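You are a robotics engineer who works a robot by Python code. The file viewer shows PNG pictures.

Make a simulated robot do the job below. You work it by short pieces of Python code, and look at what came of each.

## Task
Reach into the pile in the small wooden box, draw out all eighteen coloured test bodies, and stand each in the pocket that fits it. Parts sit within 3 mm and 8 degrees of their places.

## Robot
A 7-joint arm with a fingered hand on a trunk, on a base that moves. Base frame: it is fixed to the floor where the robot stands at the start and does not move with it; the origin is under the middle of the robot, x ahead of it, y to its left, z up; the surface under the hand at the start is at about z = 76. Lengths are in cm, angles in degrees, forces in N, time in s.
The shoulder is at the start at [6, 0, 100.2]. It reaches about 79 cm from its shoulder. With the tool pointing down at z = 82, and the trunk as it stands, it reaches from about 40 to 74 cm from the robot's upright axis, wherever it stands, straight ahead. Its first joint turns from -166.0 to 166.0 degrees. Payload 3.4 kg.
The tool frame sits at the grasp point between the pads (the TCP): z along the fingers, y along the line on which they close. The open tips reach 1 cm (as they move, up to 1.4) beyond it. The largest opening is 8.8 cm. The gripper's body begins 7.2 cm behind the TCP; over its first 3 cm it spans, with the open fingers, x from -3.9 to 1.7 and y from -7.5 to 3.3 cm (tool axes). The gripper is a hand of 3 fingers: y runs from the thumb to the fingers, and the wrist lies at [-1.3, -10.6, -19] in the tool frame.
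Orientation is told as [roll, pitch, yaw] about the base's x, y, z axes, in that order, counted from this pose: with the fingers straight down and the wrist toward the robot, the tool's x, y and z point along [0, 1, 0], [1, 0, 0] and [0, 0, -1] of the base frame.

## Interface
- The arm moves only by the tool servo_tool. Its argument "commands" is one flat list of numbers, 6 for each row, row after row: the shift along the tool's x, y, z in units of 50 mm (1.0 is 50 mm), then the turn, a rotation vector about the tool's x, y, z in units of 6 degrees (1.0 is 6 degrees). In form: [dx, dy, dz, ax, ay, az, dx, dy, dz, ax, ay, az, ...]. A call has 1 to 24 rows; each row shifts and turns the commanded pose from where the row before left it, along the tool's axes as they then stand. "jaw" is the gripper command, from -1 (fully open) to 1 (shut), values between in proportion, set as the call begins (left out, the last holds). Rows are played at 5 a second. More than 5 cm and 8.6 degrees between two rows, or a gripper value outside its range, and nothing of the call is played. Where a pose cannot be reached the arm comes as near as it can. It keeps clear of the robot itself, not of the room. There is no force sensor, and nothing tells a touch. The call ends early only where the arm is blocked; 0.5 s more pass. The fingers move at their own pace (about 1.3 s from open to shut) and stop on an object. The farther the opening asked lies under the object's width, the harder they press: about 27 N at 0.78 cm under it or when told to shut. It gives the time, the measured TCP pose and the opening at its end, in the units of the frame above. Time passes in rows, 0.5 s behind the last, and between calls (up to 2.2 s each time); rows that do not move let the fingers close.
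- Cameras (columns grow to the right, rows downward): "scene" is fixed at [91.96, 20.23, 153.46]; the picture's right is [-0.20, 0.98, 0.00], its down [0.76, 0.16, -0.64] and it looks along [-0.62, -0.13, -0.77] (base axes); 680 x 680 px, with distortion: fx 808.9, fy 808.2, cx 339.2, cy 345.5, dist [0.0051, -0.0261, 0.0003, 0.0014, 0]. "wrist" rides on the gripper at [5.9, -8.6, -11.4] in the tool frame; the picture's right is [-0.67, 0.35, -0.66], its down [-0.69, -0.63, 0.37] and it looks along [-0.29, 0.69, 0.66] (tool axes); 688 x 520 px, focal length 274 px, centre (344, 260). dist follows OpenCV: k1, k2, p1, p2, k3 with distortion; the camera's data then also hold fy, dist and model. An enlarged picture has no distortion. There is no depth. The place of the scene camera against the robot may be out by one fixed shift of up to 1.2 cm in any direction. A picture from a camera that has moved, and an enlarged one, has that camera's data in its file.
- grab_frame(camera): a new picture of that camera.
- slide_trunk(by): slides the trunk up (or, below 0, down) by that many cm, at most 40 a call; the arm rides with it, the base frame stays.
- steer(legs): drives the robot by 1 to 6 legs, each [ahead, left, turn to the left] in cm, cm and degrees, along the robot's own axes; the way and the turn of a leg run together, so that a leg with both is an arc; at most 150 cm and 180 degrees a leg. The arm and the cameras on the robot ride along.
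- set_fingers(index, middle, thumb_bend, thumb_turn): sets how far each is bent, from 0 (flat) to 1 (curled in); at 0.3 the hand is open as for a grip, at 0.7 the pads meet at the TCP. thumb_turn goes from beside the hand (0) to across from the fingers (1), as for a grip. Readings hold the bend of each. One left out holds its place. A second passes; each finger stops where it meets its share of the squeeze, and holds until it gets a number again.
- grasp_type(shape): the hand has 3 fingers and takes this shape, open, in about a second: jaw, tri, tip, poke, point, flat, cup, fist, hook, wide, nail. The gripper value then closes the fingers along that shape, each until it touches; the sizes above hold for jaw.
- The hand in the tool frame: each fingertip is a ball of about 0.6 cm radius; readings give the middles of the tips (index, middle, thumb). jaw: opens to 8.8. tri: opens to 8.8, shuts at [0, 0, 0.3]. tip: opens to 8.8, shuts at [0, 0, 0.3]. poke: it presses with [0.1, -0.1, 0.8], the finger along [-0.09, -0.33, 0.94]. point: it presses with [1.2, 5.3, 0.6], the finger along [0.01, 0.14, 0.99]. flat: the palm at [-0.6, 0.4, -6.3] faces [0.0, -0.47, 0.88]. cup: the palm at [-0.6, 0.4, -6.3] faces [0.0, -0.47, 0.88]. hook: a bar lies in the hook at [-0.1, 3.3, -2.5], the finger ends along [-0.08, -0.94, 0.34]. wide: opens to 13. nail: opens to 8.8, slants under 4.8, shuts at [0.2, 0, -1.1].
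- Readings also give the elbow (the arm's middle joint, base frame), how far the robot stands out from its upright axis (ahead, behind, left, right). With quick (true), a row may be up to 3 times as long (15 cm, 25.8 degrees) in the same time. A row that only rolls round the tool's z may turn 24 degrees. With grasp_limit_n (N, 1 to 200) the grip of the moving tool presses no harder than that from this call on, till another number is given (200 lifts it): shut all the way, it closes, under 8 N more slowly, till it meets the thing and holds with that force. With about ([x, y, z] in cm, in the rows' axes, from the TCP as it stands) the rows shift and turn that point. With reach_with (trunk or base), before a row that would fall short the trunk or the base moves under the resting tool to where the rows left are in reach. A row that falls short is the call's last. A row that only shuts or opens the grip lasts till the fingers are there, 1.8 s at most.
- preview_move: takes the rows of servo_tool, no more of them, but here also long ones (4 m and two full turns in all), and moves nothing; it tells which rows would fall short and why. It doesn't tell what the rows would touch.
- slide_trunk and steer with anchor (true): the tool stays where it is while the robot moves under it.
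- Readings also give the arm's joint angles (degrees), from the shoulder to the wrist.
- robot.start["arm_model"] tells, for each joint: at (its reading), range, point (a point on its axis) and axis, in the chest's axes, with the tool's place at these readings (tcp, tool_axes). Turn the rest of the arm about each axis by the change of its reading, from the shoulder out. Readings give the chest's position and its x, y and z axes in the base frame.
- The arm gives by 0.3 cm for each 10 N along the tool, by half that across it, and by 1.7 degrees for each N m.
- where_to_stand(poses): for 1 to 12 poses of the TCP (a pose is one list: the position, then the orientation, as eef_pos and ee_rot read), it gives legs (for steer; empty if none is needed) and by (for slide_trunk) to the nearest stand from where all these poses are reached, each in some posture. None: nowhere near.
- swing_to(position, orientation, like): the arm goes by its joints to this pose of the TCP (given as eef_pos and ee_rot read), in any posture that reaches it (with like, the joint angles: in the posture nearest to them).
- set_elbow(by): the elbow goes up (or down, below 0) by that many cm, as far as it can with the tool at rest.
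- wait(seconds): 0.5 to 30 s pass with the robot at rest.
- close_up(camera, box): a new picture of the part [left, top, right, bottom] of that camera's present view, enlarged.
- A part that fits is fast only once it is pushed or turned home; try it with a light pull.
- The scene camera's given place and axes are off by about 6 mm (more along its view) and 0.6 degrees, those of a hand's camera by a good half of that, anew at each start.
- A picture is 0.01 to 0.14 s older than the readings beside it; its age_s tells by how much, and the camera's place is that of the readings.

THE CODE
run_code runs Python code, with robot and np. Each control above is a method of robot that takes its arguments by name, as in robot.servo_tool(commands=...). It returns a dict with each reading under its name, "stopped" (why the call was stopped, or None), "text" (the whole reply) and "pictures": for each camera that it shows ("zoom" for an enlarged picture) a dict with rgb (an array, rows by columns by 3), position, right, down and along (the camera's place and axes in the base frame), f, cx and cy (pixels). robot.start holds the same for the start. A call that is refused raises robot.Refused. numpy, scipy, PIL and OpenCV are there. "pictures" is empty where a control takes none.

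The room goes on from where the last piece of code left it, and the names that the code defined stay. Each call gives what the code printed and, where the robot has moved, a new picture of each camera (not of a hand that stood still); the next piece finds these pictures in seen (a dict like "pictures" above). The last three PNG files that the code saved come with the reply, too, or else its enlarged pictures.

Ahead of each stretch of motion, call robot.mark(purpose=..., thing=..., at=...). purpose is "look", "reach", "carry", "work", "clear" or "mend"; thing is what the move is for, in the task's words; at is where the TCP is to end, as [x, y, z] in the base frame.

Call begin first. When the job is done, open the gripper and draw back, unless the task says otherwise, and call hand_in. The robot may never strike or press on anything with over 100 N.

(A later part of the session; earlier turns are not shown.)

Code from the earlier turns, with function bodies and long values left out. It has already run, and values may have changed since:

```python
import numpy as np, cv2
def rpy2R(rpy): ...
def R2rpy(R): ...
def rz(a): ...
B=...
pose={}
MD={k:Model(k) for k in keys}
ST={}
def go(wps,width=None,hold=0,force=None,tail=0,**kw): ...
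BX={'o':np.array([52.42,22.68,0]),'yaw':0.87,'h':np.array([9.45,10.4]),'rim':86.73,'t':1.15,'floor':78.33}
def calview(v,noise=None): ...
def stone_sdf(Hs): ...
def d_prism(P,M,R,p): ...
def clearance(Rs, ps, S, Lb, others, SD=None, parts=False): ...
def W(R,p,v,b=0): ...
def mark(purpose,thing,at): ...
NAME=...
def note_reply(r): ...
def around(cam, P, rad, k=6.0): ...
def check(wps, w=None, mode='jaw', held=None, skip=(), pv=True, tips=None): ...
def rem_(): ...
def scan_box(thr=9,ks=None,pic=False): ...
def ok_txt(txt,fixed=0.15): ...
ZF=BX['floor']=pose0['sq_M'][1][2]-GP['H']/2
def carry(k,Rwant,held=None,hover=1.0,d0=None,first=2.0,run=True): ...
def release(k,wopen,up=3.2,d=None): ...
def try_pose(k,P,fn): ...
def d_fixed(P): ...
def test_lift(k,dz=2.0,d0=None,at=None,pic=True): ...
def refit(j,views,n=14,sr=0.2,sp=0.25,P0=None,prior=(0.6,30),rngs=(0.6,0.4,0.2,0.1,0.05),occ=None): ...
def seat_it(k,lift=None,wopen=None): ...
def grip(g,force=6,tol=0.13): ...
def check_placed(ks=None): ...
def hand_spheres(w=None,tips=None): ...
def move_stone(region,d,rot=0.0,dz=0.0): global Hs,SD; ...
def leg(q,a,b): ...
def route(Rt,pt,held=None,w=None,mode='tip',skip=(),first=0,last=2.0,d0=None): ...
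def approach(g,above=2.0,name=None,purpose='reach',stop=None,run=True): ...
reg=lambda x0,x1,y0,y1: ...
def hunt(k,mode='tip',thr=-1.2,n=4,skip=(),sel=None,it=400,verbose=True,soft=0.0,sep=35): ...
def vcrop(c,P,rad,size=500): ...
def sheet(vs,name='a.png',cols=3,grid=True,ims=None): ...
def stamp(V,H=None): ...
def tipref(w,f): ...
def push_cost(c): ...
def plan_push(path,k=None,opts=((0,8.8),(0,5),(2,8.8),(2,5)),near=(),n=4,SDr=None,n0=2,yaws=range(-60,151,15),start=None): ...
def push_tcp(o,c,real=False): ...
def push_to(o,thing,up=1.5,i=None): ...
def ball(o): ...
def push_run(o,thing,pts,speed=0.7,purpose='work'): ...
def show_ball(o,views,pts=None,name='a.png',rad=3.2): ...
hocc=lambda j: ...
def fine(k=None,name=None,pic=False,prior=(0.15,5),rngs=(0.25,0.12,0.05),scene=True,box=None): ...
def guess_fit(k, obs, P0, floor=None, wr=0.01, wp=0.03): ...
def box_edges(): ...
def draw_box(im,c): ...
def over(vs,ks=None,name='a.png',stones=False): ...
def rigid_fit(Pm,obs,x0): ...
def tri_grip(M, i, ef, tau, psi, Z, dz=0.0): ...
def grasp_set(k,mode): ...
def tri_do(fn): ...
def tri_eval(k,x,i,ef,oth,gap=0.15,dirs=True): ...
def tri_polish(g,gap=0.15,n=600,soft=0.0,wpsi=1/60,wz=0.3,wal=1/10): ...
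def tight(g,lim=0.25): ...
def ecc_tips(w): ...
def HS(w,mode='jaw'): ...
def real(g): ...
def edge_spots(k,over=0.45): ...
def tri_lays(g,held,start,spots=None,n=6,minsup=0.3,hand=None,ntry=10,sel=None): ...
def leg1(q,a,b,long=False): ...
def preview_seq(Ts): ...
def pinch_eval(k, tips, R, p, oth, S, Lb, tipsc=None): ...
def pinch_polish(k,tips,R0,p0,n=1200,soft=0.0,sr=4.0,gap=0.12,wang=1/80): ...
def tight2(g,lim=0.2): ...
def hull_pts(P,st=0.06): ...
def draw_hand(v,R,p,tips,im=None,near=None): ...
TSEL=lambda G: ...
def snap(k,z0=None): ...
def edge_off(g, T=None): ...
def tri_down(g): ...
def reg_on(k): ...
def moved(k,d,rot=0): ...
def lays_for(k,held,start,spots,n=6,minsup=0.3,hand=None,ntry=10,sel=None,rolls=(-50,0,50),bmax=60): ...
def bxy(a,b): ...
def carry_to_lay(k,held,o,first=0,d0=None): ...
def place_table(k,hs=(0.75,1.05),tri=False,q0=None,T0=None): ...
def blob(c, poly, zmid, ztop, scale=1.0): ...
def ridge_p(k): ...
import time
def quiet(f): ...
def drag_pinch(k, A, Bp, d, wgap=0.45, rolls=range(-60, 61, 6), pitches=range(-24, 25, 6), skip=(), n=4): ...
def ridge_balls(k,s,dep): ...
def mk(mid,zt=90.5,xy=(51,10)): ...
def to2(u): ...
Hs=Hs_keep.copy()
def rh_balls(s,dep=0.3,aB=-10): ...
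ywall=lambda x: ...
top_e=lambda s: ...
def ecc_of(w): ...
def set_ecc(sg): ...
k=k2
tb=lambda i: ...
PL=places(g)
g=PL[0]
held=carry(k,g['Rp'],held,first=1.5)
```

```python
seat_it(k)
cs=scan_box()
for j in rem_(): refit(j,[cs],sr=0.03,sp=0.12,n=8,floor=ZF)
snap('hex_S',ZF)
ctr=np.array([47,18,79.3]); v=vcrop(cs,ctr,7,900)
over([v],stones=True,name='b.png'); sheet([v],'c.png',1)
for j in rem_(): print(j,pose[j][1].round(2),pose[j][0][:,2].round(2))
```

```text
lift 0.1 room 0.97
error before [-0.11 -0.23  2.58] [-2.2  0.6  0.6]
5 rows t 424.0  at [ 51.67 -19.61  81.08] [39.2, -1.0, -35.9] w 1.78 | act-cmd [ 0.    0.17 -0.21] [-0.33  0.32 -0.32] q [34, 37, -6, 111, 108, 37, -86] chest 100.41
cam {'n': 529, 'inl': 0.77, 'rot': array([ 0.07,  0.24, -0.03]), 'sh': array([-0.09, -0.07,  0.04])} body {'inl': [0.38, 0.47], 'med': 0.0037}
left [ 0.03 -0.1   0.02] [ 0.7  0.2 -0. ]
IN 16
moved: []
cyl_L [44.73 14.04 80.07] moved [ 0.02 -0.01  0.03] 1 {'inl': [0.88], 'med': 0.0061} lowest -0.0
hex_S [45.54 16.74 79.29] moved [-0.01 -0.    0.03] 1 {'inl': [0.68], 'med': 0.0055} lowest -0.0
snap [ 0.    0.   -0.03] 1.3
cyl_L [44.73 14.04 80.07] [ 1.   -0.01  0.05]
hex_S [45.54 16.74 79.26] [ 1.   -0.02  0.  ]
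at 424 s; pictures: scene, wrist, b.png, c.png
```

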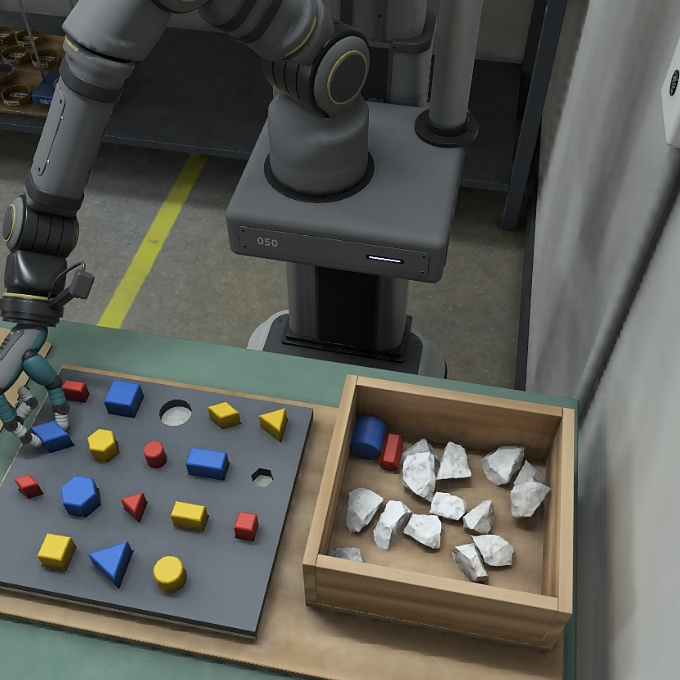

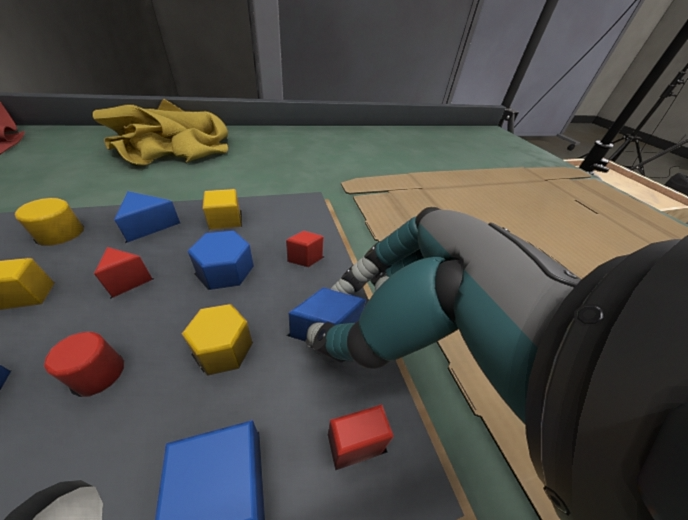

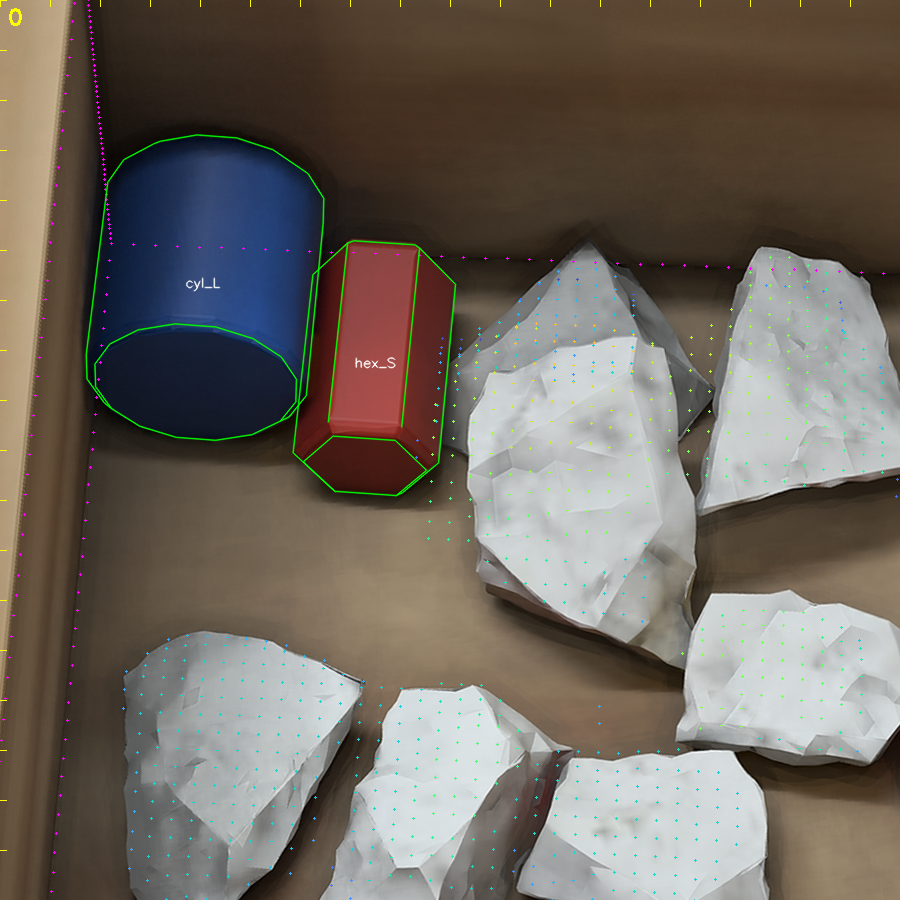

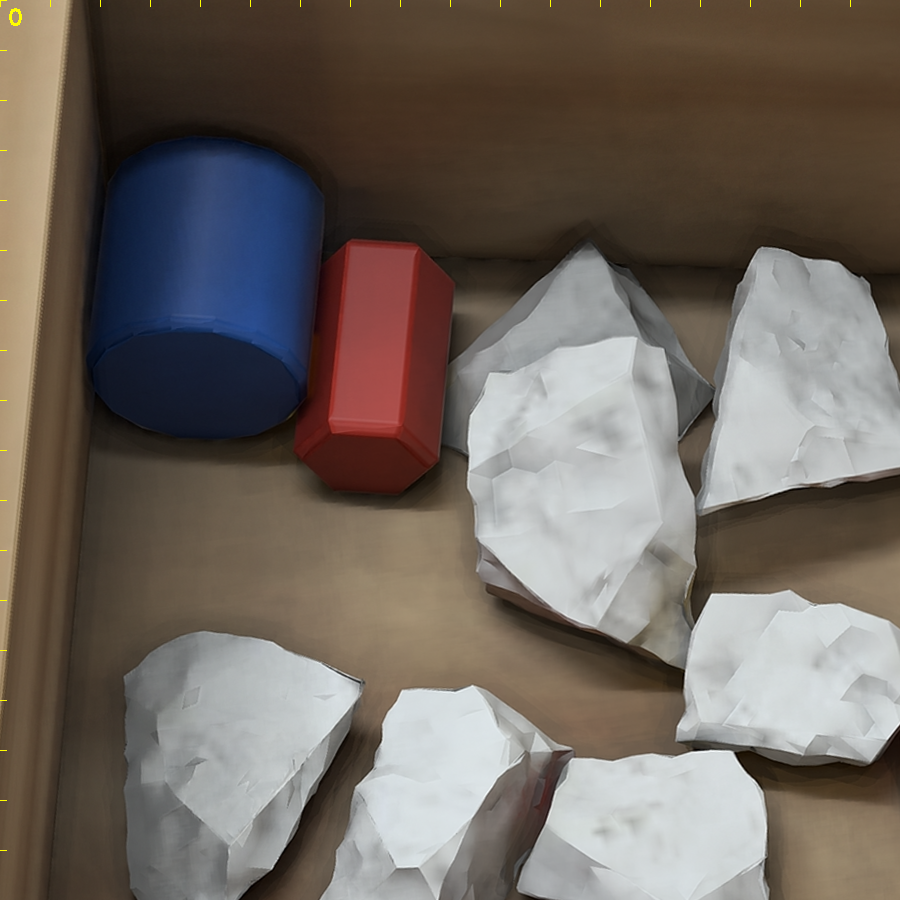

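```python
rA=reg(45.7,50.2,17.5,21.4); Hs0=Hs.copy()
move_stone(rA,(0.1,0.6)); 
pB=[(590,245),(630,290),(715,385),(680,440),(560,470),(445,450),(448,362),(520,310)]
Hs=stamp(blob(v,pB,78.9,79.7),Hs.copy()); SD=stone_sdf(Hs)
over([v],stones=True,name='b.png')
k2='hex_S'; set_ecc(-1)
for d in [(0.5,0),(0.8,0),(1.1,0),(1.5,0),(2.0,-0.2)]:
    for mode in ('ecc','tip'):
        O=quiet(lambda:try_pose(k2,moved(k2,d),lambda:hunt(k2,mode,n=2,it=300,sel=lambda G:G['beta']>900)))
        for e in O[:1]: print(d,mode,'pc %.2f'%e['pc'],e['parts'].round(2),'al %.0f mg %.2f beta %.0f'%(e['al'],e['mg'],e['beta']),R2rpy(e['R']).round(),e['p'].round(1))
k3='cyl_L'
for d in [(0,1.2),(0,1.8),(0,2.3),(1.5,1.5),(2.5,1.5),(3.5,1.5),(2.5,2.1),(3.5,2.1)]:
    for mode,sg in (('ecc',-1),('ecc',1),('tip',1)):
        set_ecc(sg)
        O=quiet(lambda:try_pose(k3,moved(k3,d),lambda:hunt(k3,mode,n=2,it=250,skip=('hex_S',),sel=lambda G:np.abs(G['beta'])<=60)))
        for e in O[:1]: print(d,mode,sg,'pc %.2f'%e['pc'],e['parts'].round(2),'al %.0f mg %.2f beta %.0f'%(e['al'],e['mg'],e['beta']),R2rpy(e['R']).round(),e['p'].round(1))
set_ecc(-1)
```

```text
(0.5, 0) ecc pc 1.36 [-0.08  0.75  0.4 ] al 2 mg 0.28 beta 999 [-17.   0.  -1.] [46.1 17.1 80. ]
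(0.8, 0) ecc pc -2.91 [0.22 0.68 0.49] al 2 mg 0.36 beta 999 [-16.   1.  -1.] [46.4 17.1 79.9]
(0.8, 0) tip pc 2.68 [-0.06  0.8   0.06] al 14 mg 0.22 beta 999 [-12.   8.  -6.] [46.7 16.9 79.7]
(1.1, 0) ecc pc -3.46 [0.4  0.58 0.66] al 1 mg 0.47 beta 999 [-11.  -1.  -1.] [46.6 16.9 79.9]
(1.1, 0) tip pc -1.44 [0.1  0.71 0.25] al 10 mg 0.20 beta 999 [-29.   2.  -8.] [47.  16.8 80. ]
(1.5, 0) ecc pc -3.47 [0.67 0.61 0.41] al 1 mg 0.46 beta 999 [-14.  -1.  -1.] [47.  17.  79.9]
(1.5, 0) tip pc -2.60 [0.3  0.83 0.24] al 11 mg 0.21 beta 999 [-25.   2.  -8.] [47.1 16.9 80. ]
(2.0, -0.2) ecc pc -3.17 [0.82 0.36 0.24] al 1 mg 0.31 beta 999 [ 1. -1. -1.] [47.5 16.8 80.1]
(2.0, -0.2) tip pc -2.71 [0.3  0.56 0.12] al 5 mg 0.33 beta 999 [-14.   1.  -4.] [47.5 16.8 79.9]
(0, 1.2) ecc -1 pc 0.89 [-0.03  9.    0.25] al 14 mg 0.34 beta -60 [14. 15. 91.] [43.6 15.5 80.8]
(0, 1.2) ecc 1 pc 0.25 [-0.02  9.    0.29] al 10 mg 0.56 beta 60 [-17. -16. -92.] [43.7 15.5 80.6]
(0, 1.2) tip 1 pc -0.03 [ 0.15  9.   -0.27] al 14 mg 1.42 beta -60 [ 6. 24. 92.] [44.7 15.6 80.8]
(0, 1.8) ecc -1 pc -3.40 [0.3  9.   0.42] al 6 mg 0.68 beta -60 [18.  1. 89.] [43.8 15.9 80.5]
(0, 1.8) ecc 1 pc -2.55 [0.12 9.   0.3 ] al 3 mg 0.47 beta 55 [-31.  -0. -89.] [43.7 16.  80.2]
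(0, 1.8) tip 1 pc -1.28 [ 0.31  9.   -0.16] al 14 mg 1.34 beta -60 [22. 16. 91.] [44.6 16.1 80.8]
(0, 2.3) ecc -1 pc -3.24 [0.44 9.   0.26] al 9 mg 0.71 beta -60 [20.  0. 90.] [43.9 16.4 80.6]
(0, 2.3) ecc 1 pc -3.50 [0.36 9.   0.28] al 6 mg 0.89 beta 60 [-28.   2. -90.] [44.1 16.3 80.5]
(0, 2.3) tip 1 pc -2.41 [0.3  9.   0.13] al 14 mg 0.58 beta 60 [-23. -13. -86.] [43.9 16.5 80.7]
(1.5, 1.5) ecc -1 pc -0.47 [ 0.14  9.   -0.1 ] al 14 mg 0.31 beta -60 [22.  8. 89.] [45.  15.7 80.8]
(1.5, 1.5) ecc 1 pc 2.43 [ 0.27  9.   -1.08] al 11 mg 0.50 beta -45 [25. 30. 87.] [47.5 15.9 80.7]
(1.5, 1.5) tip 1 pc 2.45 [ 0.31  9.   -1.03] al 14 mg 0.43 beta -55 [22. 23. 88.] [47.5 15.8 80.9]
(2.5, 1.5) ecc -1 pc 0.81 [ 0.12  9.   -0.38] al 14 mg 0.30 beta -60 [26.  9. 87.] [48.6 15.7 80.9]
(2.5, 1.5) ecc 1 pc 1.09 [ 0.3   9.   -0.77] al 12 mg 0.52 beta -50 [28. 30. 88.] [48.4 15.9 80.7]
(2.5, 1.5) tip 1 pc 1.69 [ 0.33  9.   -0.95] al 11 mg 0.47 beta -55 [30. 26. 87.] [48.5 15.8 80.7]
(3.5, 1.5) ecc -1 pc -0.22 [ 0.1   9.   -0.08] al 14 mg 0.30 beta -60 [26.  9. 88.] [49.7 15.7 80.9]
(3.5, 1.5) ecc 1 pc -0.90 [ 0.29  9.   -0.15] al 13 mg 0.21 beta -60 [26. 31. 85.] [49.7 15.9 80.8]
(3.5, 1.5) tip 1 pc -0.96 [ 0.3   9.   -0.17] al 11 mg 0.21 beta -60 [29. 28. 85.] [49.7 15.8 80.7]
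(2.5, 2.1) ecc -1 pc -0.85 [ 0.29  9.   -0.24] al 14 mg 0.59 beta 55 [-13.  -5.  87.] [48.1 16.1 80.9]
(2.5, 2.1) ecc 1 pc 0.65 [ 0.3   9.   -0.64] al 13 mg 0.58 beta 55 [-29.   3. -84.] [46.5 16.2 80.7]
(2.5, 2.1) tip 1 pc 1.17 [ 0.3   9.   -0.83] al 10 mg 0.45 beta -55 [14. 13. 87.] [48.4 16.3 80.7]
(3.5, 2.1) ecc -1 pc -2.40 [0.3 9.  0.2] al 14 mg 0.30 beta 55 [-27.  -6.  87.] [49.3 16.1 80.9]
(3.5, 2.1) ecc 1 pc -0.87 [ 0.28  9.   -0.34] al 6 mg 0.43 beta 60 [-18.   1. -89.] [49.4 16.2 80.6]
(3.5, 2.1) tip 1 pc -0.39 [ 0.31  9.   -0.35] al 8 mg 0.21 beta -60 [ 6. 14. 86.] [49.6 16.3 80.6]
at 424 s; pictures: b.png
```

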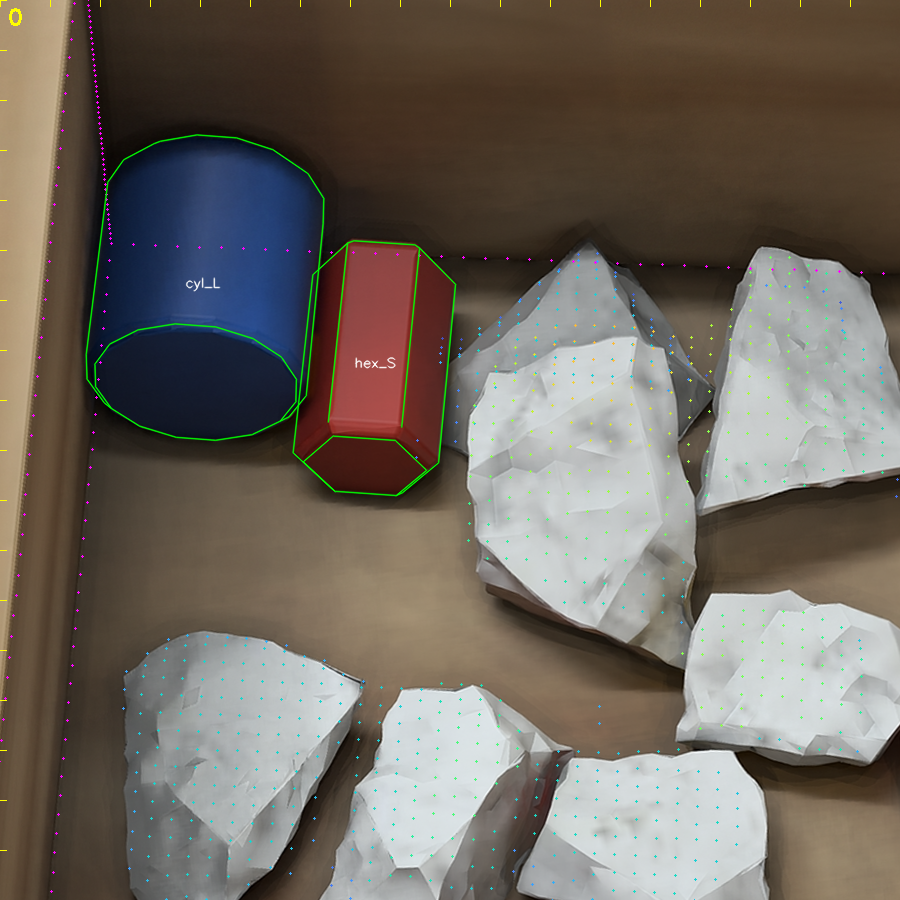

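```python
tipsE=np.array([[0.5,0.71,0.34],[-0.7,-0.25,-3.9],[-0.38,-4.5,0.2]]); P2=moved(k2,(1.05,0))
def _f():
    Rs0=rpy2R([-12,0,-11]); return pinch_polish(k2,tipsE,Rs0,P2[1]+[0,0.15,0.3]-Rs0@(tipsE[0]+tipsE[2])/2,n=800,wang=1/40)
e=try_pose(k2,P2,_f)
xwall=lambda y:(BX['o']+rz(BX['yaw'])@[-BX['h'][0],y-BX['o'][1],0])[0]
Rb,pb=pose[k2]; ax=Rb[:,2]*np.sign(Rb[0,2]); e_=pb-ax*1.805+[0,0,0.985]; print(e_.round(2),'gap %.2f'%(e_[0]-xwall(e_[1])))
S,Lb=hand_spheres(tips=tipsE); oth={j:pose[j] for j in rem_() if j!=k2}; far=np.linalg.norm(S[:,:3]-tipsE[2],axis=1)>0.9
for rpy in ([-12,0,-11],[-12,-5,-11],[-12,-5,-22],[-12,0,-25],[-20,-5,-25],[-12,-5,-35],[-12,-5,15],[-20,-5,20]):
    R=rpy2R(rpy); rel=(S[:,:3]-tipsE[2])@R.T; lowm=rel[:,2]+80.5<BX['rim']+0.8*S[:,3]; need=np.max((S[:,3]-rel[:,0])[lowm])
    c0=np.array([xwall(e_[1])+need+0.03,e_[1]+0.05,e_[2]+0.4]); path=np.array([c0+[0,0,1.5],c0,c0+ax*1.3])-R@tipsE[2]
    cl=clearance(np.array([R]*3),path,S,Lb,oth,SD,parts=True).min(0); own=(d_prism(S[far,:3]@R.T+path[1],MD[k2],Rb,pb)-S[far,3]).min()
    print(rpy,'need %.2f off %.2f'%(need,e_[0]-c0[0]+0.05),cl.round(2),'own %.2f'%own,leg(ST['q'],ST['act'],(R,path[1]))[0].round())
l2=leg(ST['q'],ST['act'],(e['R'],e['p'])); print(l2[0].round(),np.round(l2[1:],2))
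h2=(k2,e['R'].T@P2[0],e['R'].T@(P2[1]-e['p'])); tipsO=tipsE.copy(); tipsO[0,1]+=0.6; tipsO[2,1]-=0.4
sp=[(tuple(bxy(a,b)[:2]),B['yaw']+90) for a in (-12.2,-12.0) for b in (-1,0,1,2.5,9)]+[(tuple(bxy(-3.2+da,11.6+db)[:2]),B['yaw']+yw) for da,db,yw in ((-1.6,0,90),(1.6,0,90),(0,1.6,0),(0,-1.6,0),(-1.9,0,90),(1.9,0,90))]+[(tuple(bxy(-9.35+da,db)[:2]),B['yaw']+yw) for da,db,yw in ((-2.3,0,90),(2.3,0,90),(0,2.3,0),(0,-2.3,0))]
t0=time.time(); L=lays_for(k2,h2,(l2[0],(e['R'],e['p'])),sp,hand=hand_spheres(tips=tipsO),minsup=0.2); print(time.time()-t0)
```

```text
pinch: room [0.29 0.6  0.57] gaps [0.12 0.36] al 5 mg 0.52 me 0.16 [-12.   0. -11.] [48.34 16.53 79.71]
[43.73 16.77 80.24] gap 0.97
[-12, 0, -11] need 0.79 off 0.20 [0.03 0.49 0.43] own 0.80 [-85.  52. -63. 110.  25.  23.  27.]
[-12, -5, -11] need 0.77 off 0.21 [0.03 0.49 0.73] own 0.81 [-19.  30.  18. 113.  98. -45. -74.]
[-12, -5, -22] need 0.75 off 0.23 [0.03 0.49 0.61] own 0.81 [-20.  33.  18. 109. 106. -52. -72.]
[-12, 0, -25] need 0.76 off 0.23 [0.03 0.49 0.38] own 0.80 [-50.  34. -19. 106. 135. -40. -89.]
[-20, -5, -25] need 0.75 off 0.24 [0.03 0.49 0.59] own 0.77 [-27.  37.  13. 102. 113. -61. -79.]
[-12, -5, -35] need 0.71 off 0.28 [-0.26  0.49  0.92] own 0.81 [-24.  35.  14. 104. 115. -59. -69.]
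[-12, -5, 15] need 0.98 off 0.01 [-0.13  0.49 -0.29] own 0.81 [-20.  25.  12. 121.  77. -25. -74.]
[-20, -5, 20] need 1.49 off -0.50 [-0.09  0.49 -0.38] own 0.77 [-18.  28.  17. 119.  76. -32. -81.]
[-84.  55. -62. 109.  28.  23.  25.] [  0.01   4.38  20.56 135.2   56.4    8.58]
[42.3  1.2] lay [-12.   0. -99.] sup 0.5 total 0.47 hex_S tip cost -0.04 cl 0.43 al 0 cv 0 mg 0.90/0.42 beta 40 h 1.05 w 1.97 lift 0.1 pick [ -50   30 -179] place [40  0  1]
      [-67.  73. -77. 102.  35.  74.  76.] [-29.  61. -63. 103.  68. 102.  90.] [-31.  53. -53. 115. 116.  71. -77.]
[42.4 -5.3] lay [-12.   0. -99.] sup 0.5 total 0.80 hex_S tip cost 0.26 cl 0.43 al 0 cv 0 mg 0.60/0.42 beta 40 h 0.75 w 1.97 lift 0.1 pick [ -50   30 -179] place [40  0  1]
      [-59.  71. -76. 104.  34.  67.  70.] [-16.  63. -61.  94.  63. 104.  86.] [-28.  49. -49. 115. 114.  68. -78.]
[42.4 -6.8] lay [-12.   0. -99.] sup 0.5 total 0.89 hex_S tip cost 0.34 cl 0.43 al 0 cv 0 mg 0.60/0.42 beta 40 h 0.75 w 1.97 lift 0.1 pick [ -50   30 -179] place [40  0  1]
      [-57.  71. -76. 104.  33.  65.  68.] [-13.  64. -60.  92.  62. 104.  86.] [-28.  48. -48. 115. 113.  67. -78.]
[42.4 -7.8] lay [-12.   0. -99.] sup 0.5 total 0.95 hex_S tip cost 0.39 cl 0.43 al 0 cv 0 mg 0.60/0.42 beta 40 h 0.75 w 1.97 lift 0.1 pick [ -50   30 -179] place [40  0  1]
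      [-56.  71. -76. 104.  33.  64.  67.] [-11.  64. -60.  91.  62. 104.  85.] [-27.  48. -48. 115. 113.  67. -79.]
[42.5 -8.8] lay [-12.   0. -99.] sup 0.5 total 1.02 hex_S tip cost 0.45 cl 0.43 al 0 cv 0 mg 0.60/0.42 beta 40 h 0.75 w 1.97 lift 0.1 pick [ -50   30 -179] place [40  0  1]
      [-54.  70. -76. 104.  33.  63.  66.] [ -9.  65. -59.  89.  61. 105.  85.] [-27.  47. -47. 115. 113.  66. -79.]
[42.6 -5.3] lay [-12.   0. -99.] sup 0.5 total 1.22 hex_S tip cost 0.69 cl 0.24 al 0 cv 0 mg 0.90/0.42 beta 45 h 1.05 w 1.97 lift 0.1 pick [ -45   30 -179] place [45  0  1]
      [-59.  71. -76. 104.  34.  67.  70.] [-20.  62. -63.  98.  64. 100.  89.] [-26.  52. -48. 114. 116.  74. -77.]
62.23178768157959
at 424 s; pictures: none, as the robot has not moved
```

```python
release('rh_L',3.1,up=3.2)
k=k2; Rh=rpy2R([-12,-3,-14]); tH=np.array([0,-4.5,0.15]); c0=np.array([xwall(e_[1])+0.8,e_[1]+0.05,e_[2]+0.5]); hov=c0+[0.6,0,2.0]-Rh@tH
wps=route(Rh,hov,w=7.8); txt=check(wps,w=7.8,mode='tip'); assert ok_txt(txt,0.0)
mark('reach',NAME[k],c0-Rh@tH); r=go(wps,width=7.8); print(r['fingertips'],r.get('bend'))
r=robot.set_fingers(index=0.69); note_reply(r); print(r['fingertips'],r['bend'])
c=fine(k,prior=(0.2,5),pic=True); check_placed(['rh_L'])
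```

```text
rows 3 hand: fixed 0.98@0% bodies 1.69@0% stones 9.00@0% | ik 0.02 arm 4.2 q [33, 31, -7, 112, 102, 37, -78]
5 rows t 426.3  at [ 51.4  -19.48  84.21] [39.2, -1.0, -35.9] w 3.02 | act-cmd [-0.27  0.3  -0.28] [-0.37  0.32 -0.37] q [33, 31, -7, 113, 103, 36, -79] chest 100.41
path height 89.5 room 0.62
rows 12 hand: fixed 0.61@97% bodies 1.50@99% stones 2.69@99% | ik 0.02 arm 4.4 q [-91, 60, -75, 111, 42, 28, 16] | every row is in reach
12 rows t 430.7  at [48.8  15.74 83.19] [-11.8, -3.3, -13.8] w 7.92 | act-cmd [ 0.    0.27 -0.21] [-0.28 -0.07 -0.21] q [-88, 52, -68, 111, 22, 25, 31] chest 100.45
[[-0.02, 4.42, 0.31], [-0.78, -0.32, -3.92], [0.09, -4.65, 0.24]] [0.34, 0.93, 0.34, 0.98]
[[0.54, 2.23, 0.65], [-0.78, -0.32, -3.92], [0.06, -4.59, 0.3]] [0.52, 0.93, 0.34, 0.98]
cam {'n': 360, 'inl': 0.77, 'rot': array([ 0.03,  0.18, -0.01]), 'sh': array([ 0.03, -0.11, -0.07])}
hex_S moved [0.   0.   0.07] [ 1.1 -0.2  0.6] {'inl': [0.63, 0.17], 'med': 0.0051}
rh_L off [ 0.05 -0.07  0.04] [-0.1  0.1 -0.1] [0.55]
at 432 s; pictures: scene, wrist, a.png
```

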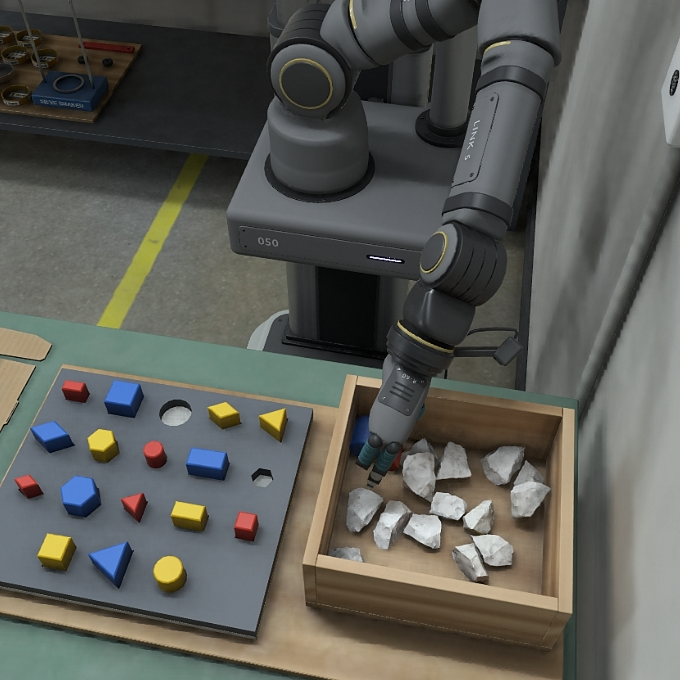

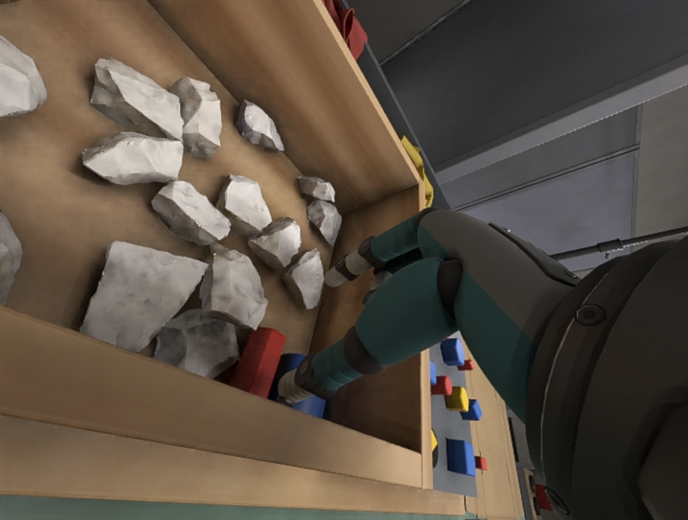

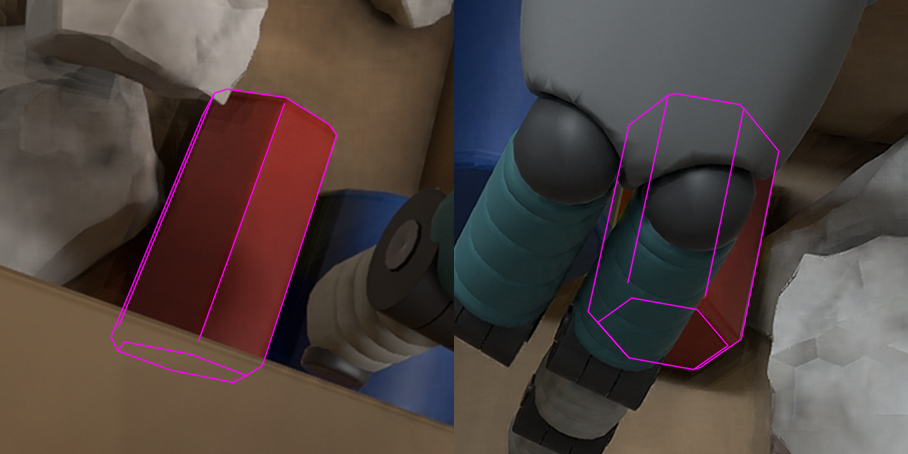

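```python
snap(k,ZF); Rb,pb=pose[k]; ax=Rb[:,2]*np.sign(Rb[0,2]); e_=pb-ax*1.805+[0,0,0.985]; tT=np.array(ST['r']['fingertips'][2])
c0=np.array([xwall(e_[1])+0.8,e_[1]+0.05,e_[2]+0.55])
r=go([W(Rh,c0+[0.15,0,0.5]-Rh@tT,1.0)]); print(r['fingertips'],r['bend'])
c=fine(k,prior=(0.1,3)); R_,p_=ST['act']; print(tb(2).round(2),c0.round(2))
S,Lb=hand_spheres(tips=r['fingertips']); print(clearance(R_[None],p_[None],S,Lb,dict(pose),SD,parts=True).round(2))
cs=calview(around('scene',c0,5)); over([vcrop(c,c0,3.5,650),vcrop(cs,c0,3.5,650)])
```

```text
snap [ 0.    0.   -0.07] 1.2
2 rows t 433.2  at [48.21 15.8  81.83] [-11.8, -3.3, -13.8] w 4.04 | act-cmd [ 0.09  0.25 -0.28] [-0.18 -0.23  0.04] q [-88, 54, -66, 112, 23, 23, 32] chest 100.45
[[0.52, 0.86, 0.45], [-0.78, -0.32, -3.92], [0.06, -4.59, 0.3]] [0.65, 0.93, 0.34, 0.98]
cam {'n': 251, 'inl': 0.76, 'rot': array([-0.14, -0.03, -0.1 ]), 'sh': array([ 0.01, -0.04, -0.01])}
hex_S moved [-0.01  0.01 -0.01] [ 0.8  0.  -0.7] {'inl': [0.42, 0.16], 'med': 0.0054}
[43.79 16.84 81.25] [43.57 16.81 80.79]
[[0.25 0.42 1.61]]
at 433 s; pictures: scene, wrist, a.png
```

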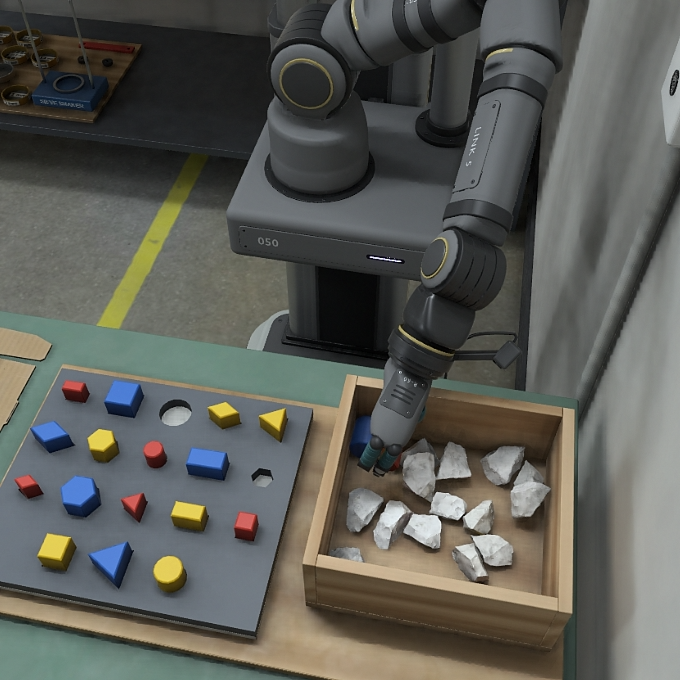

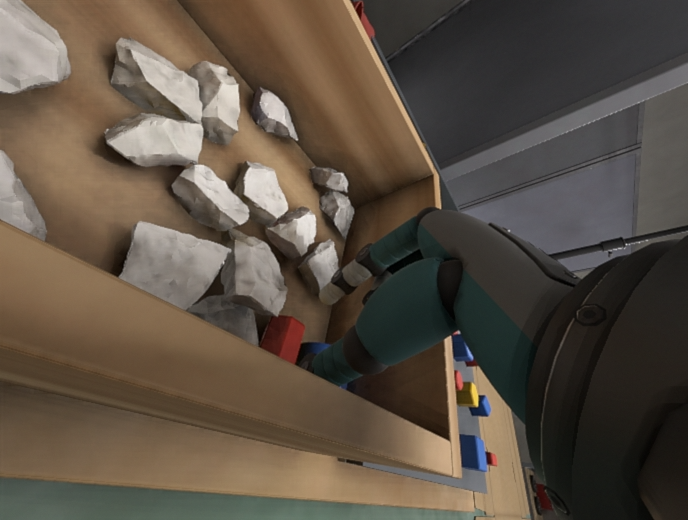

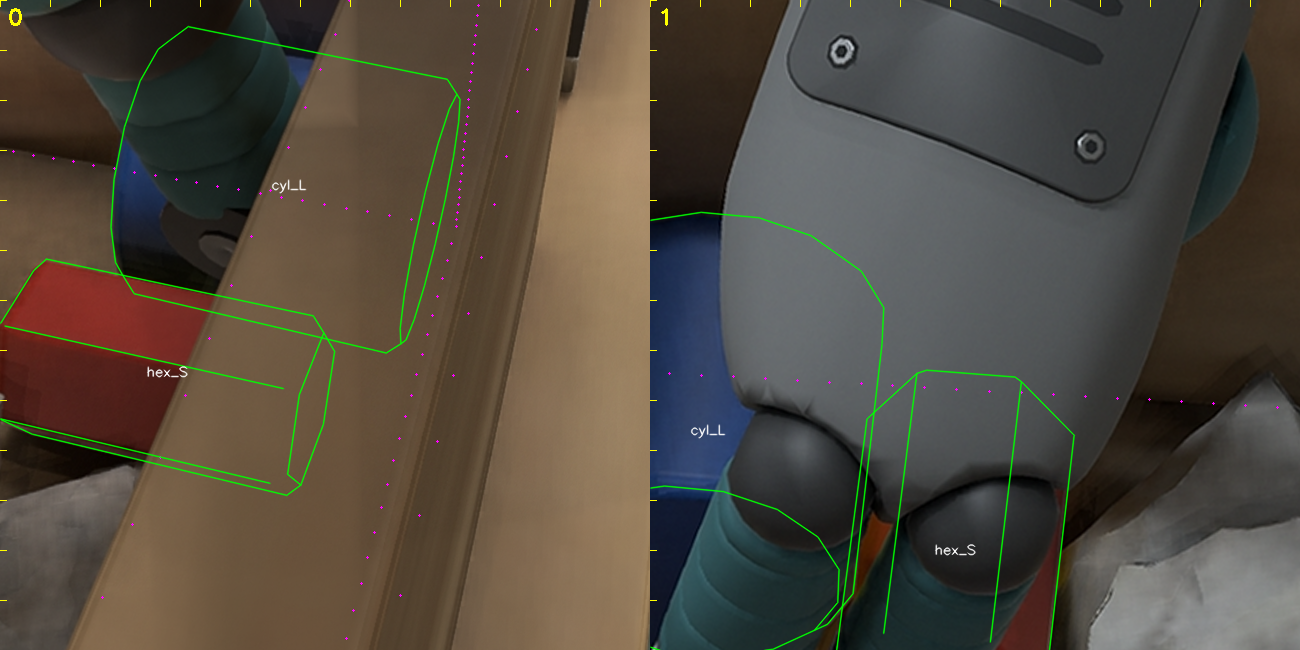

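```python
snap(k,ZF); Rb,pb=pose[k]; ax=Rb[:,2]*np.sign(Rb[0,2]); e_=pb-ax*1.805+[0,0,0.985]
c1=np.array([xwall(e_[1])+0.8,e_[1]+0.02,0]); zs=np.arange(80.2,81.3,0.01); dz=np.array([d_prism(np.array([[c1[0],c1[1],z]]),MD[k],Rb,pb)[0] for z in zs]); zc=zs[np.argmin(np.abs(dz-0.6))]; print('touch at',zc.round(2),e_.round(2)); c1[2]=zc-0.2
dR=ax*1.45
wps=[W(Rh,c1+[0.02,0,0.45]-Rh@tT,0.6,0.1),W(Rh,c1-Rh@tT,0.4)]; txt=check(wps+[W(Rh,c1+dR-Rh@tT,0.4)],skip=(k,),pv=False)
Pw=S[:,:3]@Rh.T+c1-Rh@tT; print('palm, camera room',(d_fixed(Pw)-S[:,3])[Lb==4].min().round(2)); assert (d_fixed(Pw)-S[:,3])[Lb==4].min()>0.3
r=go(wps); print(r['fingertips'],tb(2).round(2))
mark('work',NAME[k],c1+dR-Rh@tT); R_,p_=ST['act']; r=go([W(R_,p_+dR+[0,0,-0.04],0.35)]); print(r['fingertips'],tb(2).round(2))
UNSURE={k}; c=fine(None); R_,p_=ST['act']; cs=calview(around('scene',pose[k][1],5)); old=pose[k]
refit(k,[c,cs],P0=moved(k,(dR*0.8)[:2]),sp=0.4,sr=0.05,floor=ZF,occ=hocc(k))
over([vcrop(c,pose[k][1],4,650),vcrop(cs,pose[k][1],4,650)])
```

```text
snap [0.   0.   0.01] 0.8
touch at 80.82 [43.73 16.79 80.24]
rows 6 hand: fixed 0.02@33% bodies 0.47@83% stones 0.46@83% | ik 0.00 arm 4.5 q [-84, 54, -65, 109, 23, 23, 31]
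palm, camera room 0.95
2 rows t 434.2  at [47.9  15.8  81.22] [-12.0, -2.9, -14.3] w 4.06 | act-cmd [ 0.    0.3  -0.23] [-0.38 -0.05 -0.33] q [-88, 54, -66, 112, 23, 23, 33] chest 100.46
[[0.52, 0.86, 0.45], [-0.78, -0.32, -3.92], [0.03, -4.61, 0.17]] [43.45 16.92 80.82]
5 rows t 435.7  at [49.4  15.73 81.32] [-12.0, -2.7, -14.3] w 4.12 | act-cmd [ 0.06  0.27 -0.09] [-0.36 -0.05 -0.32] q [-84, 55, -64, 109, 23, 24, 32] chest 100.45
[[0.52, 0.86, 0.45], [-0.78, -0.32, -3.92], [-0.04, -4.71, 0.13]] [44.83 16.82 80.97]
cam {'n': 206, 'inl': 0.65, 'rot': array([ 0.02, -0.13, -0.08]), 'sh': array([ 0.02, -0.09, -0.05])}
hex_S [46.88 16.68 79.3 ] moved [ 1.35 -0.06  0.05] 2 {'inl': [0.52, 0.17], 'med': 0.0067} lowest 0.0
at 436 s; pictures: scene, wrist, a.png
```

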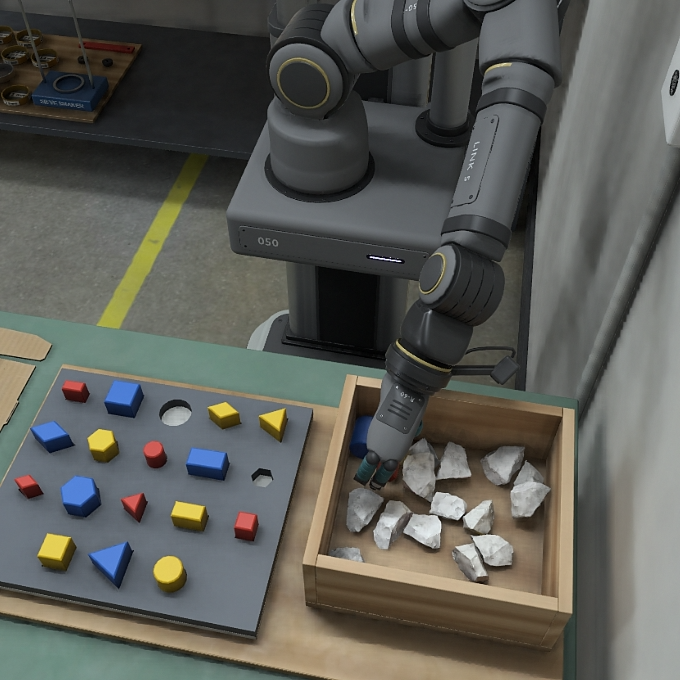

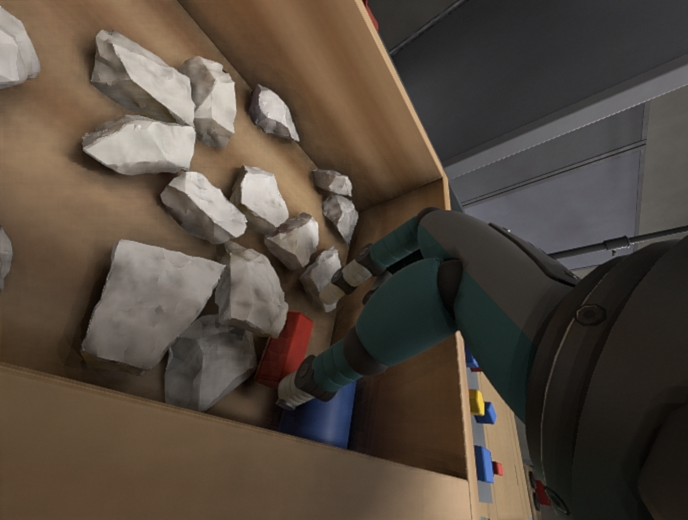

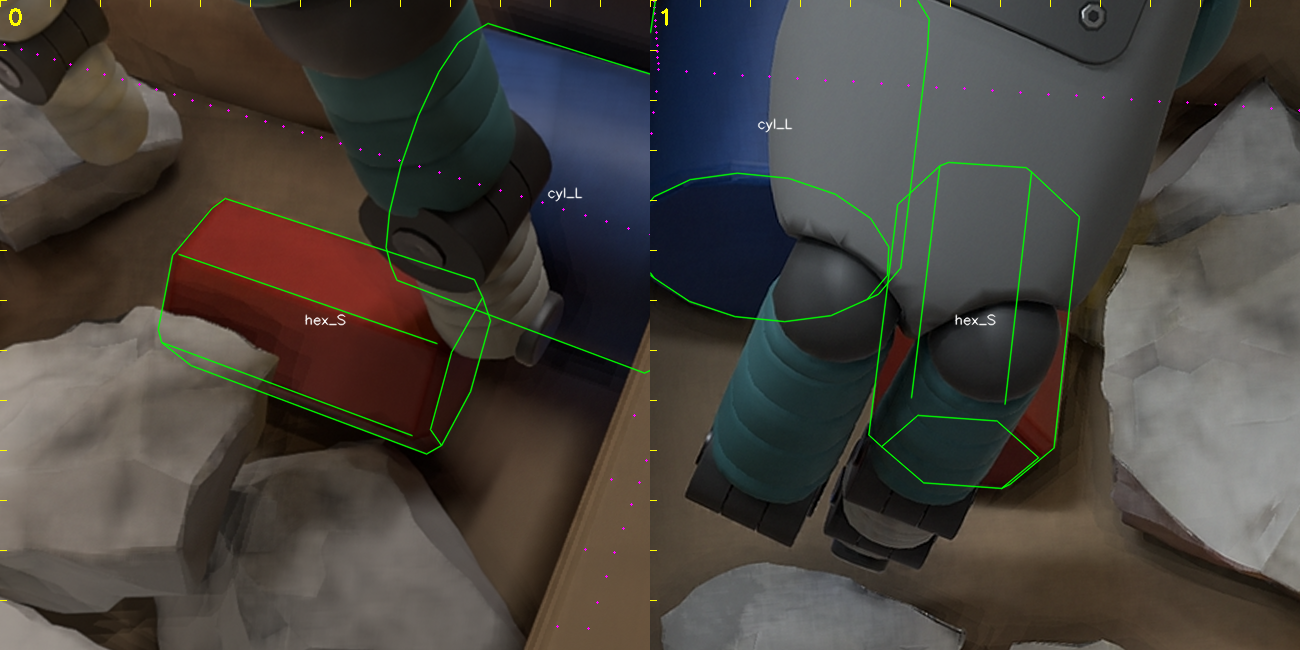

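```python
snap(k,ZF); Rb,pb=pose[k]; tips=np.array([[0.52,0.86,0.45],[-0.78,-0.32,-3.92],[0.0,-4.66,0.2]]); Rs0=rpy2R([-12,-2,-7])
e=pinch_polish(k,tips,Rs0,pb+[0,0.1,0.25]-Rs0@(tips[0]+tips[2])/2,n=900,wang=1/30,gap=0.25)
R_,p_=ST['act']; wps=[W(R_,p_+[-0.3,0,0.25],0.8,0.15),W(e['R'],e['p']+[0,0,1.25],0.8,0.2),W(e['R'],e['p'],0.6)]
txt=check(wps,tips=tips,skip=(k,)); assert ok_txt(txt,0.1); check(wps[1:],tips=tips,pv=False)
mark('reach',NAME[k],e['p']); r=go(wps,force=8); print(r['fingertips'],r['bend'])
c=fine(k,prior=(0.15,4),pic=True); UNSURE=set(); R_,p_=ST['act']; tips=np.array(r['fingertips']); S,Lb=hand_spheres(tips=tips); oth={j:pose[j] for j in rem_() if j!=k}
e2=pinch_eval(k,tips,R_,p_,oth,S,Lb); print((p_-e['p']).round(2),None if e2 is None else (e2['parts'].round(2),e2['gaps'].round(2),round(e2['al']),round(e2['mg'],2),round(e2['me'],2)))
print([(tb(i)-pose[k][1]).round(2) for i in (0,2)])
```

```text
snap [ 0.    0.   -0.05] 2.2
pinch: room [0.47 0.52 0.37] gaps [0.38 0.38] al 3 mg 0.52 me 0.17 [-12.  -2.  -7.] [48.73 16.37 79.95]
rows 5 hand: fixed 0.47@88% bodies 0.50@0% stones 0.37@88% | ik 0.02 arm 4.5 q [-82, 50, -60, 113, 22, 16, 25] | every row is in reach
rows 5 hand: fixed 0.47@87% bodies 0.02@0% stones 0.37@87% | ik 0.01 arm 4.5 q [-82, 50, -60, 113, 22, 16, 25]
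5 rows t 437.2  at [48.75 16.45 79.84] [-11.7, -1.4, -7.1] w 4.05 | act-cmd [ 0.09  0.27 -0.24] [-0.16  0.28 -0.45] q [-82, 51, -59, 112, 22, 17, 26] chest 100.45
[[0.52, 0.86, 0.45], [-0.78, -0.32, -3.92], [0.05, -4.59, 0.16]] [0.65, 0.93, 0.34, 0.98]
cam {'n': 51, 'inl': 0.65, 'rot': array([ 0.03, -0.05, -0.06]), 'sh': array([-0.01,  0.05, -0.01])}
hex_S moved [ 0.03  0.06 -0.06] [ 1.  -0.   0.2] {'inl': [0.22, 0.0], 'med': 0.0024}
[-0.    0.13 -0.12] (array([0.34, 0.71, 0.29]), array([0.34, 0.34]), 5, np.float64(0.42), np.float64(0.15))
[array([2.73, 0.06, 0.11]), array([-2.73,  0.34,  0.34])]
at 437 s; pictures: scene, wrist, a.png
```

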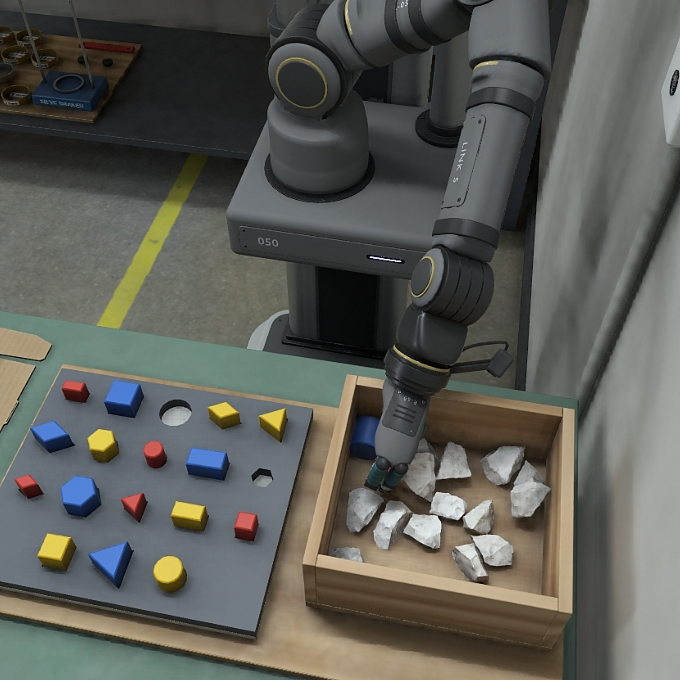

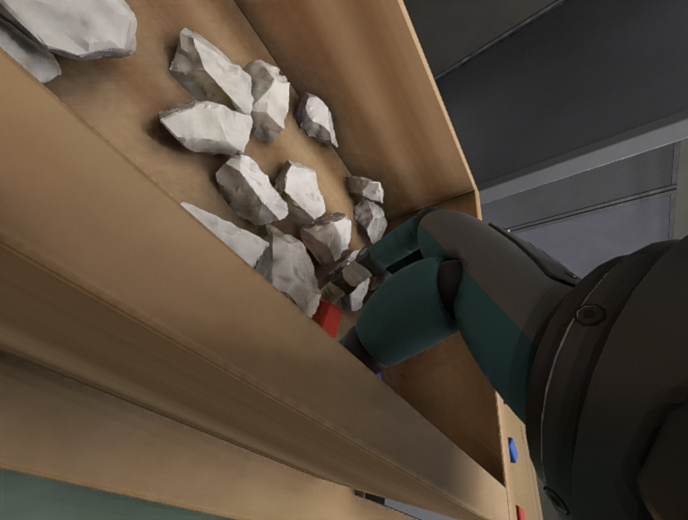

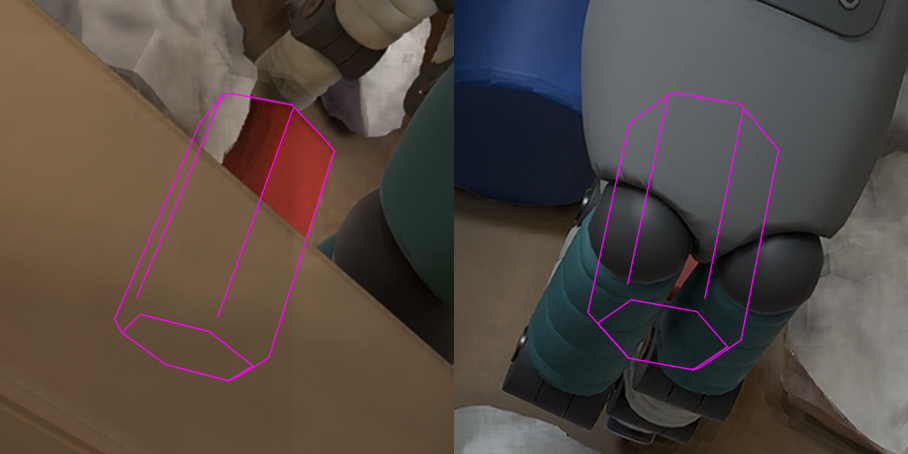

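```python
r=robot.set_fingers(index=0.82,thumb_bend=0.5); note_reply(r); print(r['fingertips'],r['bend'],r['width'])
t=np.array(r['fingertips']); print('between',np.linalg.norm(t[0]-t[2])-1.2)
if np.linalg.norm(t[0]-t[2])-1.2<3.6: held=test_lift(k,2.2,d0=(0.1,0,1),at=(42.3,1.2,80.8))
```

```text
[[0.53, -0.01, 0.14], [-0.78, -0.32, -3.92], [-0.02, -4.83, 0.17]] [0.72, 0.93, 0.36, 0.98] 3.34
between 3.651370940260083
at 438 s; pictures: scene, wrist
```

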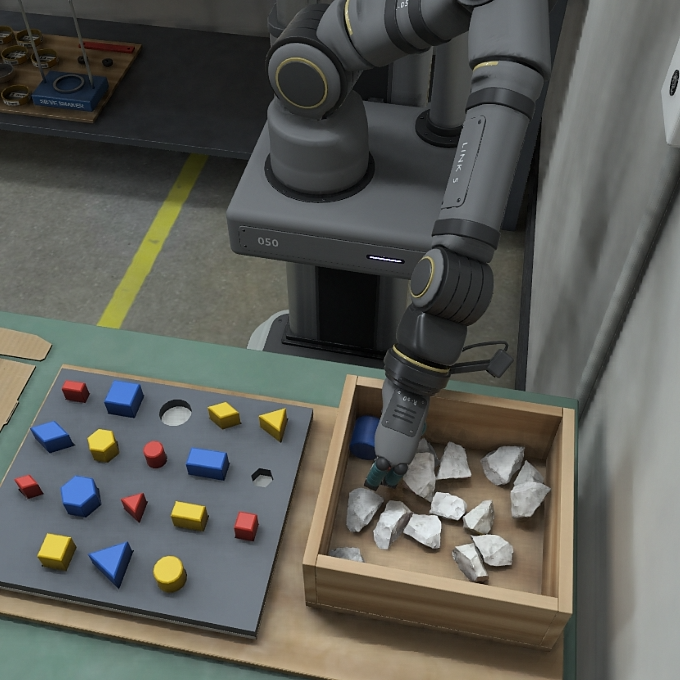

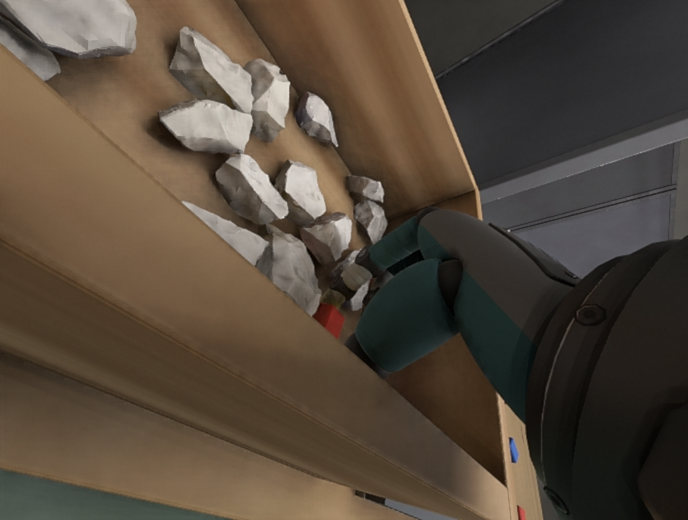

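```python
pose[k]=moved(k,(-0.45,0))
held=test_lift(k,2.2,d0=(0.15,0,1),at=(42.3,1.2,80.8))
```

```text
cam {'n': 48, 'inl': 0.65, 'rot': array([ 0.02, -0.09, -0.04]), 'sh': array([-0.03,  0.12, -0.03])}
hex_S moved [0.22 0.   0.13] [ 0.8 -0.8 -0.4] {'inl': [0.2, 0.0], 'med': 0.0028}
3 rows t 439.5  at [48.96 16.52 81.99] [-11.7, -1.4, -7.1] w 3.34 | act-cmd [-0.03  0.34 -0.28] [-0.14  0.29 -0.55] q [-83, 49, -62, 111, 21, 20, 25] chest 100.45
[[0.53, -0.01, 0.14], [-0.78, -0.32, -3.92], [0.09, -4.77, 0.13]]
cam {'n': 325, 'inl': 0.78, 'rot': array([-0.01,  0.12,  0.05]), 'sh': array([ 0.15, -0.14, -0.06])}
hex_S moved [ 0.29 -0.24 -0.21] [-5.4 -0.  -1.2] {'inl': [0.73, 0.0], 'med': 0.0039}
slip [-0.04  0.14  0.17] [-0.5 -5.3  1.3]
at 440 s; pictures: scene, wrist, a.png
```

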